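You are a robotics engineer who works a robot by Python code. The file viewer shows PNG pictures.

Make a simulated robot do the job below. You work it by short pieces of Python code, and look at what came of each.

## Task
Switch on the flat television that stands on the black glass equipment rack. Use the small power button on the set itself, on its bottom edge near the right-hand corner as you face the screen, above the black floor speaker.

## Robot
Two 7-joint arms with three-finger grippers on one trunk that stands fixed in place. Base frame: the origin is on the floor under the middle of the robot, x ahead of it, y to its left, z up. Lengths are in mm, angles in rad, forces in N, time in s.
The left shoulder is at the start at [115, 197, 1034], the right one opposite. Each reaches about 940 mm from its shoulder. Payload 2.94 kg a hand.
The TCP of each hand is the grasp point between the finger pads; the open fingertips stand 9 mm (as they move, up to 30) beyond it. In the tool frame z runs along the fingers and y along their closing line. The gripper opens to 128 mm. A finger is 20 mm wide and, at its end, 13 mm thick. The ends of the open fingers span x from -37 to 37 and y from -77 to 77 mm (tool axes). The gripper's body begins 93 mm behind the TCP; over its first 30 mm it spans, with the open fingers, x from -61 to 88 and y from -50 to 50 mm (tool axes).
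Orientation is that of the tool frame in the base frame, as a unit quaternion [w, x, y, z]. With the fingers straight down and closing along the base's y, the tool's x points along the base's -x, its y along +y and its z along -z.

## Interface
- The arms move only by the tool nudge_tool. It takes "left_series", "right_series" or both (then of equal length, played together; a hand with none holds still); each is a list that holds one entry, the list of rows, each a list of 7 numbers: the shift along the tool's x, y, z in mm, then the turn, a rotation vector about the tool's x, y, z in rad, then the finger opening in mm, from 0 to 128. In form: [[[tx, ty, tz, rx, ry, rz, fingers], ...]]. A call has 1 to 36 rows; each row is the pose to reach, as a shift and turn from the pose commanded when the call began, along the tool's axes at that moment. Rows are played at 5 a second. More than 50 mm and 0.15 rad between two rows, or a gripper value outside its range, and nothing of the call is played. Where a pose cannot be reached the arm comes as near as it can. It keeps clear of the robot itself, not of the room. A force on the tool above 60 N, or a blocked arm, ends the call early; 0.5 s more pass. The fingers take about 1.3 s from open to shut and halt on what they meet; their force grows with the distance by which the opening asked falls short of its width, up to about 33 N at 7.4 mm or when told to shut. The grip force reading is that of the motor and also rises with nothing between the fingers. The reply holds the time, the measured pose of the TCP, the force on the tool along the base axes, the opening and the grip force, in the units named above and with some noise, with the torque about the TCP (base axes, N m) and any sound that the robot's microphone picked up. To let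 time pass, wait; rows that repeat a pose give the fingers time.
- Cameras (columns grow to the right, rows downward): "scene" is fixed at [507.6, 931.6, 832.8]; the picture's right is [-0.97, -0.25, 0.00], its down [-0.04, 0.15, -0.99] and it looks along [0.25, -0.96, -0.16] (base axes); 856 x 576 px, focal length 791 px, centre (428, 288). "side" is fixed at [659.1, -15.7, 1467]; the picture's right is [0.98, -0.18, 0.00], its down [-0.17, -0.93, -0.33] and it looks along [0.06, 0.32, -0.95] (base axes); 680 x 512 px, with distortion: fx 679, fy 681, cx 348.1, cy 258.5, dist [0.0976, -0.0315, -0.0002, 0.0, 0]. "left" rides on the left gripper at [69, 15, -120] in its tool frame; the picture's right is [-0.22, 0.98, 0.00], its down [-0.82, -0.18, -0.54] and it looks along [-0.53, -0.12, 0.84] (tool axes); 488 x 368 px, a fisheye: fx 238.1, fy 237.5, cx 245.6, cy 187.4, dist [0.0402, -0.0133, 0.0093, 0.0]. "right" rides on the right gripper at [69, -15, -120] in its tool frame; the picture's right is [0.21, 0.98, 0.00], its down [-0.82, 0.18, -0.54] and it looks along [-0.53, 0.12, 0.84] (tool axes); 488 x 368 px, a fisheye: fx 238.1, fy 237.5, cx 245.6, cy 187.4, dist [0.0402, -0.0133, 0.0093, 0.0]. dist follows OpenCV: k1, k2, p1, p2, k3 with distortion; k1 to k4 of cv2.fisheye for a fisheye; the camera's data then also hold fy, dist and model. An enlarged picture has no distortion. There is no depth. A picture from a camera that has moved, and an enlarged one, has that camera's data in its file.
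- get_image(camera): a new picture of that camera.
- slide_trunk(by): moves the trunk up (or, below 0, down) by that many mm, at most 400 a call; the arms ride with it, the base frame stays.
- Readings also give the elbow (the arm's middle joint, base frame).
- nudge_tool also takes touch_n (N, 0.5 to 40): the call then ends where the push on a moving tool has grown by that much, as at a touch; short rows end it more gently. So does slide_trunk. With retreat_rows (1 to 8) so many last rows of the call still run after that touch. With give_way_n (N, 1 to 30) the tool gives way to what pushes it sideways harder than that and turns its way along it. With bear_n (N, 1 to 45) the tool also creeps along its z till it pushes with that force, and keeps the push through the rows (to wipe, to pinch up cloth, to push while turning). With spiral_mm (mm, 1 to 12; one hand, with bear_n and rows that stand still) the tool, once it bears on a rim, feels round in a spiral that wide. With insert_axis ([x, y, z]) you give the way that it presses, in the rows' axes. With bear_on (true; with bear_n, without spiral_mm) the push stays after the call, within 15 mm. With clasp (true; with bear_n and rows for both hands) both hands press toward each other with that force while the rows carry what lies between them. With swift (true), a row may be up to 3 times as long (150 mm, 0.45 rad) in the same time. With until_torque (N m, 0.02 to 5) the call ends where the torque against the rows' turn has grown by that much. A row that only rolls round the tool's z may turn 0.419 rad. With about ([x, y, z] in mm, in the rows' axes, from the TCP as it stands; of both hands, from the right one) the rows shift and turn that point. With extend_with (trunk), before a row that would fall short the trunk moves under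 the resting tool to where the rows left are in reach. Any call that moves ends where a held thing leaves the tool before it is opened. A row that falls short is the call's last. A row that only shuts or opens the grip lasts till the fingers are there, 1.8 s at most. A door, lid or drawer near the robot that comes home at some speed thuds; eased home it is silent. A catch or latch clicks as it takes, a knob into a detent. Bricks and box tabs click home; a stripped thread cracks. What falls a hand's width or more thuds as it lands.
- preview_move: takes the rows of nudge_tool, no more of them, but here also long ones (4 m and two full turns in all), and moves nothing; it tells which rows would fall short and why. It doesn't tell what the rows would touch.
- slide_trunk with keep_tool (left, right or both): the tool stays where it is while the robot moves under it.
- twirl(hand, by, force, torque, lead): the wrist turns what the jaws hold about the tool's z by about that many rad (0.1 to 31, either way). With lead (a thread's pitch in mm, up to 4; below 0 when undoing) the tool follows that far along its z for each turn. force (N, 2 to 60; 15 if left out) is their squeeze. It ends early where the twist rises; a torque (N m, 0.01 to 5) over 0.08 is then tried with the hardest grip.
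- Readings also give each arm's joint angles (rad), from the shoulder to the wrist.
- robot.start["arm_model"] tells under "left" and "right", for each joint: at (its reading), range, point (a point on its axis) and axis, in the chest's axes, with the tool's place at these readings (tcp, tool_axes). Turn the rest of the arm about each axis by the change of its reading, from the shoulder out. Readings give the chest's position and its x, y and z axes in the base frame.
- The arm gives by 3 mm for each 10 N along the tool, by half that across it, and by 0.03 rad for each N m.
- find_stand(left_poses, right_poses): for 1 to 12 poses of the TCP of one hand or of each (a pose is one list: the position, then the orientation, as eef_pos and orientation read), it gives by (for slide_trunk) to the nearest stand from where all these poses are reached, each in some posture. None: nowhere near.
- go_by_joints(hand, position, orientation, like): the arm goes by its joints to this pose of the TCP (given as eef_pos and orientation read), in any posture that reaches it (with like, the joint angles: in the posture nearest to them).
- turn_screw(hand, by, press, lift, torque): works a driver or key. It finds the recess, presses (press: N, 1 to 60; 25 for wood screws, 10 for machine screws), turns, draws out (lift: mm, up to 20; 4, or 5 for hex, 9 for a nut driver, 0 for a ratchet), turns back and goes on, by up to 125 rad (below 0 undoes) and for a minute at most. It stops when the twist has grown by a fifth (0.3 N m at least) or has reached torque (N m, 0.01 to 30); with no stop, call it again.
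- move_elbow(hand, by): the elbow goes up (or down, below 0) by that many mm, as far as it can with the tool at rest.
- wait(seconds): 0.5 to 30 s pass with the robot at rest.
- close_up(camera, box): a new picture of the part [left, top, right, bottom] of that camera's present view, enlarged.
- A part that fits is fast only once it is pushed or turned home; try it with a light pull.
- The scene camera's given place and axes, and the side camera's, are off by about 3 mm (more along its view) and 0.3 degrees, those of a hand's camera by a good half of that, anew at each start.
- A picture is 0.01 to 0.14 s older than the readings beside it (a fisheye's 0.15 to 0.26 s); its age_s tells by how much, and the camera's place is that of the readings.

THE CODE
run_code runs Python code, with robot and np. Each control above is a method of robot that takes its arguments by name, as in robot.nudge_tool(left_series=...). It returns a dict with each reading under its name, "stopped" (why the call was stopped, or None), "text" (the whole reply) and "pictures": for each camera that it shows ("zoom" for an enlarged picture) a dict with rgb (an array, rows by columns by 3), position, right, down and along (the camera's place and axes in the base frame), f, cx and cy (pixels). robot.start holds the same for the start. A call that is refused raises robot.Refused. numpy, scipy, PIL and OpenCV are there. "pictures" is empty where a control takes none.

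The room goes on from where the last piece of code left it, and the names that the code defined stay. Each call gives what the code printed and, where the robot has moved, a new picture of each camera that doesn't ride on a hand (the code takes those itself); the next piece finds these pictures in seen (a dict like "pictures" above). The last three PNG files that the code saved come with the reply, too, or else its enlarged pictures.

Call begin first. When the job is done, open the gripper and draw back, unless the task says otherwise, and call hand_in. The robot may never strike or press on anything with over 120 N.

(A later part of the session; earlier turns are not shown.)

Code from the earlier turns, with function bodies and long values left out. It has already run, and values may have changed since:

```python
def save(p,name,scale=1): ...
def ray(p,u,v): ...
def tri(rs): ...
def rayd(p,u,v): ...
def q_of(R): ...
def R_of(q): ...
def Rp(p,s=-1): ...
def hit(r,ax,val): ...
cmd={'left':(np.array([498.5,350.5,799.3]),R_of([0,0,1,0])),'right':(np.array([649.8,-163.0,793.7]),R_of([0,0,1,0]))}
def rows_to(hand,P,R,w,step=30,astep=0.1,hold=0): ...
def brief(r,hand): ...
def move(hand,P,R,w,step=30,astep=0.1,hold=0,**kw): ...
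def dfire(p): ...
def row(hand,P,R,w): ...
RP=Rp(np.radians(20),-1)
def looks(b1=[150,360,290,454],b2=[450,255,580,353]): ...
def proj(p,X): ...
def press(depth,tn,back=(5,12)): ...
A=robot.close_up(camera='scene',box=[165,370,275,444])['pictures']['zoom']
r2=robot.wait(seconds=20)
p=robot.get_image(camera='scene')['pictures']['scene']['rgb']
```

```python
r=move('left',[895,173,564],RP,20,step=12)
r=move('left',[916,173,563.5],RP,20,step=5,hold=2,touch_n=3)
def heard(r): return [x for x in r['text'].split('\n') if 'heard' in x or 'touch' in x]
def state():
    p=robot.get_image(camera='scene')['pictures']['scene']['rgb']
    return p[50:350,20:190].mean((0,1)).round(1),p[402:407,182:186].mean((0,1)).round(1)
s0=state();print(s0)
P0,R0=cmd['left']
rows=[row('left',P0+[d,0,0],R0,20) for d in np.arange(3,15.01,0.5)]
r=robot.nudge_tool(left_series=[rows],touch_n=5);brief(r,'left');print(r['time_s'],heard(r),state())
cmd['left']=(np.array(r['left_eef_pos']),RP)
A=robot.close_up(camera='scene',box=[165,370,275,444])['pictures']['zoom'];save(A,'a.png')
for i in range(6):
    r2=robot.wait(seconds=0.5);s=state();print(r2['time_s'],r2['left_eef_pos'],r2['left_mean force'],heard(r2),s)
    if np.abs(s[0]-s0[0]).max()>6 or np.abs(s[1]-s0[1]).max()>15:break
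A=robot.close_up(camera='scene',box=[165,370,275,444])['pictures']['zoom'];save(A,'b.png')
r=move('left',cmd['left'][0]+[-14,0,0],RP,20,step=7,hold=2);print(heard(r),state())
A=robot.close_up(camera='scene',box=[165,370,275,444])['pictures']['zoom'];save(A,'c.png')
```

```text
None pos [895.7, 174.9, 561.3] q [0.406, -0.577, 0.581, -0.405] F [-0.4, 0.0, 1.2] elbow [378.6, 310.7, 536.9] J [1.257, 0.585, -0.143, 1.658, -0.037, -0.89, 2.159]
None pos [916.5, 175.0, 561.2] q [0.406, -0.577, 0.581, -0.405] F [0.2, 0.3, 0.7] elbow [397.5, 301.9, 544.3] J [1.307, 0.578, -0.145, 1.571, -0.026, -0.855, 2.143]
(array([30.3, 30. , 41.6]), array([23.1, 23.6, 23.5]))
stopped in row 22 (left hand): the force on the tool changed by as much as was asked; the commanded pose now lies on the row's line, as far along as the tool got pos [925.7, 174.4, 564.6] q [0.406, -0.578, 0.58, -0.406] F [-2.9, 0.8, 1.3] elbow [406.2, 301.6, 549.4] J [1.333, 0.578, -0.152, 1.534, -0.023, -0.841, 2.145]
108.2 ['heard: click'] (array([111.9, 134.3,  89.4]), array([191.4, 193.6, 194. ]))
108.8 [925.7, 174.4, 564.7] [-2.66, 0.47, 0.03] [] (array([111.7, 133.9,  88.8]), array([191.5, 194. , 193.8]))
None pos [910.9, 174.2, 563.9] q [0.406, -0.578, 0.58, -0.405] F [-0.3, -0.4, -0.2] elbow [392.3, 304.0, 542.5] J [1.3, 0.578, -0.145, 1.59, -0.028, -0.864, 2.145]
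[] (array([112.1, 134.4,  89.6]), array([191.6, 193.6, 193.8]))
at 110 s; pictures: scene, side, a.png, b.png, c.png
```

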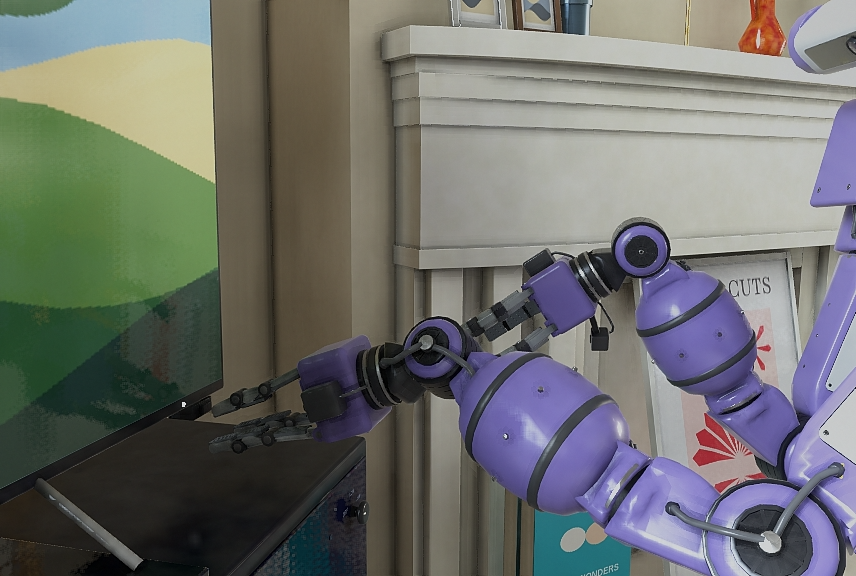

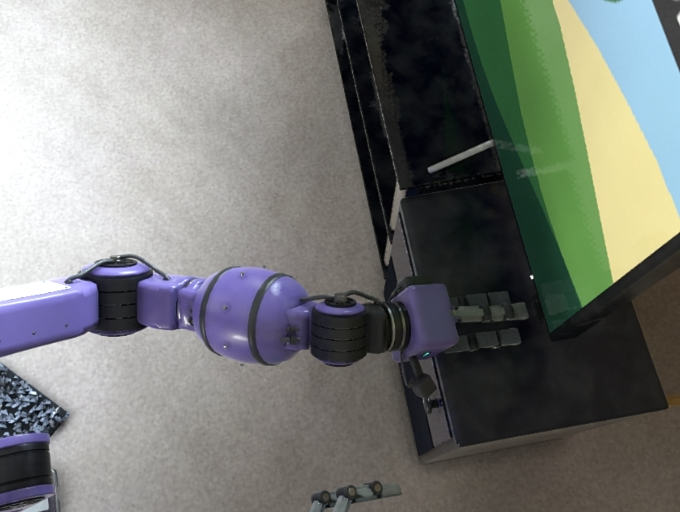

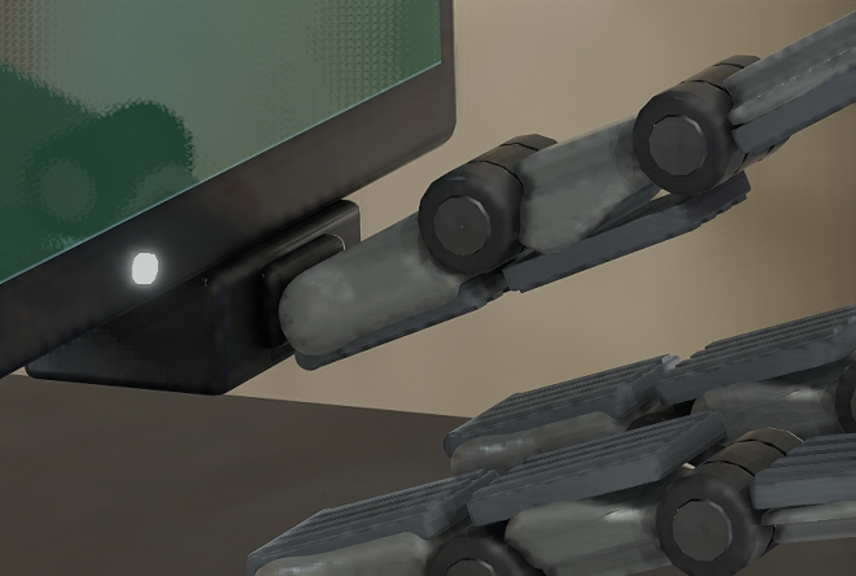

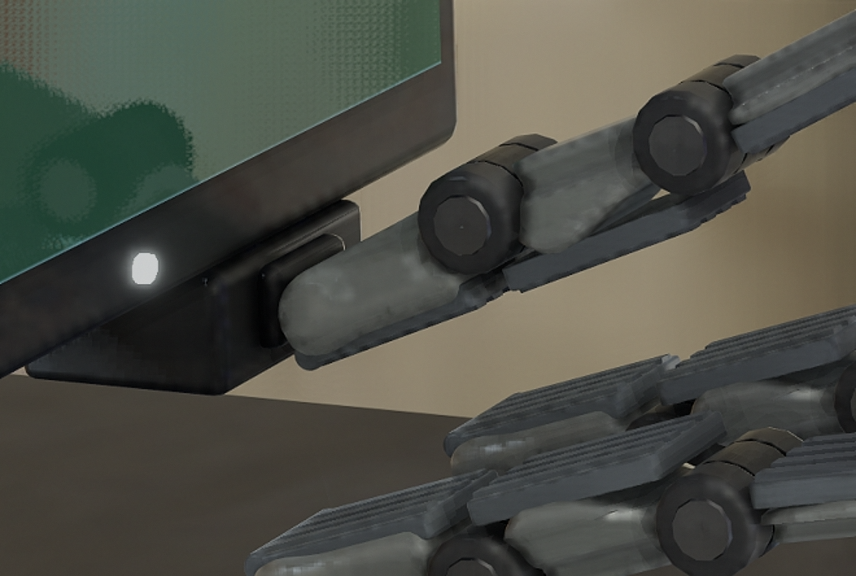

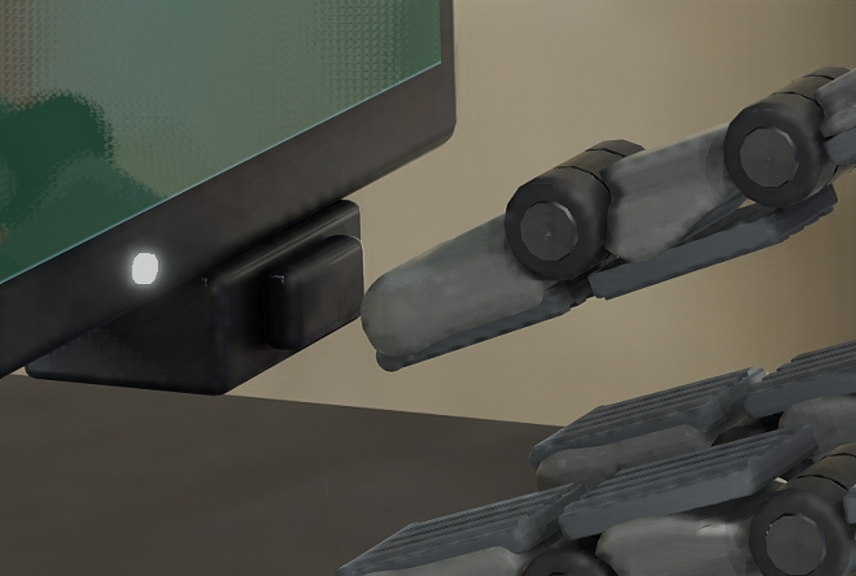

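```python
r=move('left',[860,175,590],RP,20,step=15)
r=move('left',[720,230,650],RP,20,step=25)
r=move('left',[720,230,650],RP,128,hold=2)
r2=robot.wait(seconds=15);print(r2['text']);print(state())
A=robot.close_up(camera='scene',box=[140,350,260,440])['pictures']['zoom'];save(A,'a.png')
```

```text
None pos [861.7, 174.6, 588.4] q [0.405, -0.578, 0.581, -0.405] F [0.0, 0.0, -0.4] elbow [366.3, 320.1, 534.1] J [1.21, 0.6, -0.12, 1.813, -0.016, -1.002, 2.143]
None pos [720.7, 228.9, 647.2] q [0.406, -0.578, 0.58, -0.405] F [0.3, 0.5, 0.5] elbow [282.8, 396.7, 531.6] J [0.93, 0.74, 0.068, 2.328, 0.14, -1.25, 2.149]
None pos [720.7, 228.9, 647.2] q [0.405, -0.578, 0.581, -0.405] F [-0.3, 0.5, 0.6] elbow [280.3, 396.2, 529.5] J [0.93, 0.74, 0.066, 2.328, 0.138, -1.25, 2.149]
time_s: 129.2
left_eef_pos: [720.7, 228.9, 647.2]
left_orientation: [0.405, -0.578, 0.581, -0.405]
left_wrist_force: [0.1, 0.1, -0.5]
left_mean force: [0.02, 0.03, 0.0]
left_torque: [0.0, 0.02, 0.0]
left_width: 127.8
left_grip_force: 0.1
left_joint angles: [0.93, 0.74, 0.066, 2.328, 0.138, -1.25, 2.149]
left_elbow: [280.3, 396.2, 529.5]
right_eef_pos: [699.1, -87.7, 605.5]
right_orientation: [0.468, 0.0, 0.884, 0.001]
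right_wrist_force: [-0.6, 0.6, -0.1]
right_mean force: [0.05, 0.0, 0.03]
right_torque: [-0.04, 0.0, 0.03]
right_width: 127.9
right_grip_force: 0.1
right_joint angles: [1.121, -0.026, 0.019, 2.286, -0.304, -1.571, 0.068]
right_elbow: [290.8, -120.9, 478.3]
trunk travel left (down, up): [-50.0, 497.0]
chest position: [144.8, -0.1, 839.1]
chest axes: [[0.6793, 0.0, -0.7338], [0.0, 1.0, 0.0], [0.7338, 0.0, 0.6793]]
(array([112.9, 135.1,  89.8]), array([191.8, 193.4, 193. ]))
at 129 s; pictures: scene, side, a.png
```

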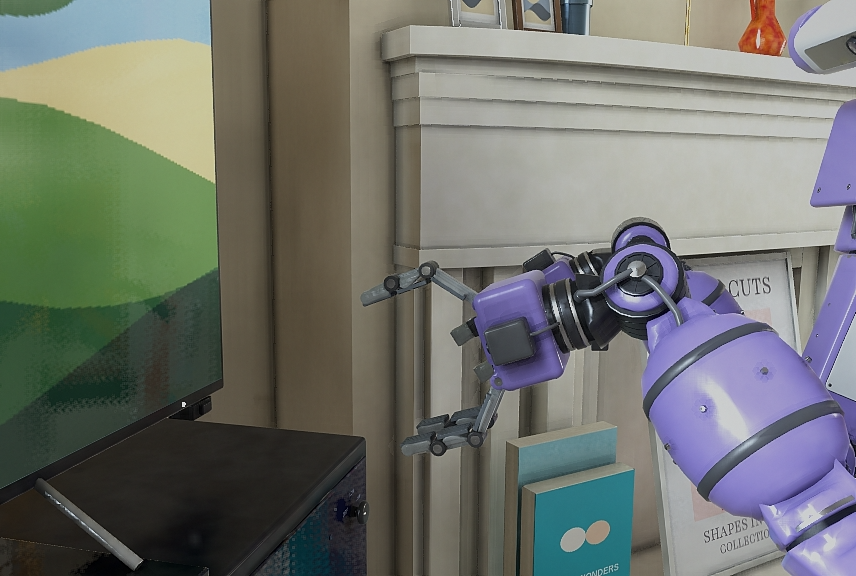

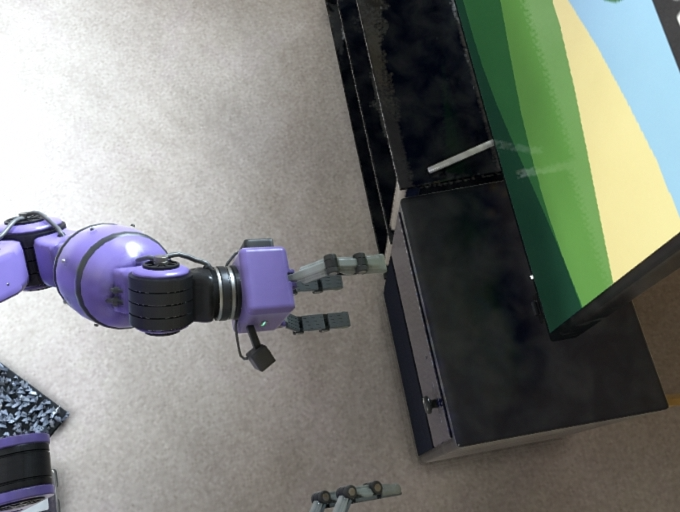

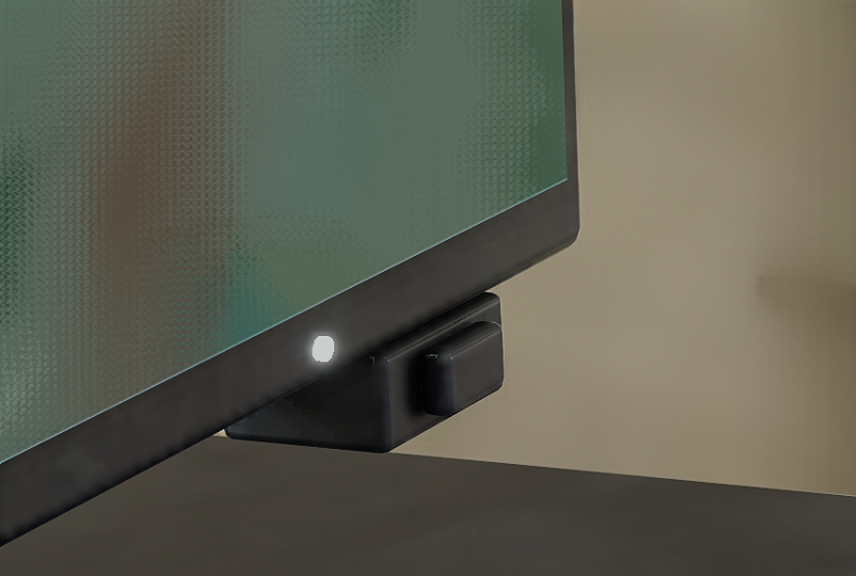

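Request:
hand_in()

```text
Handed in.
```

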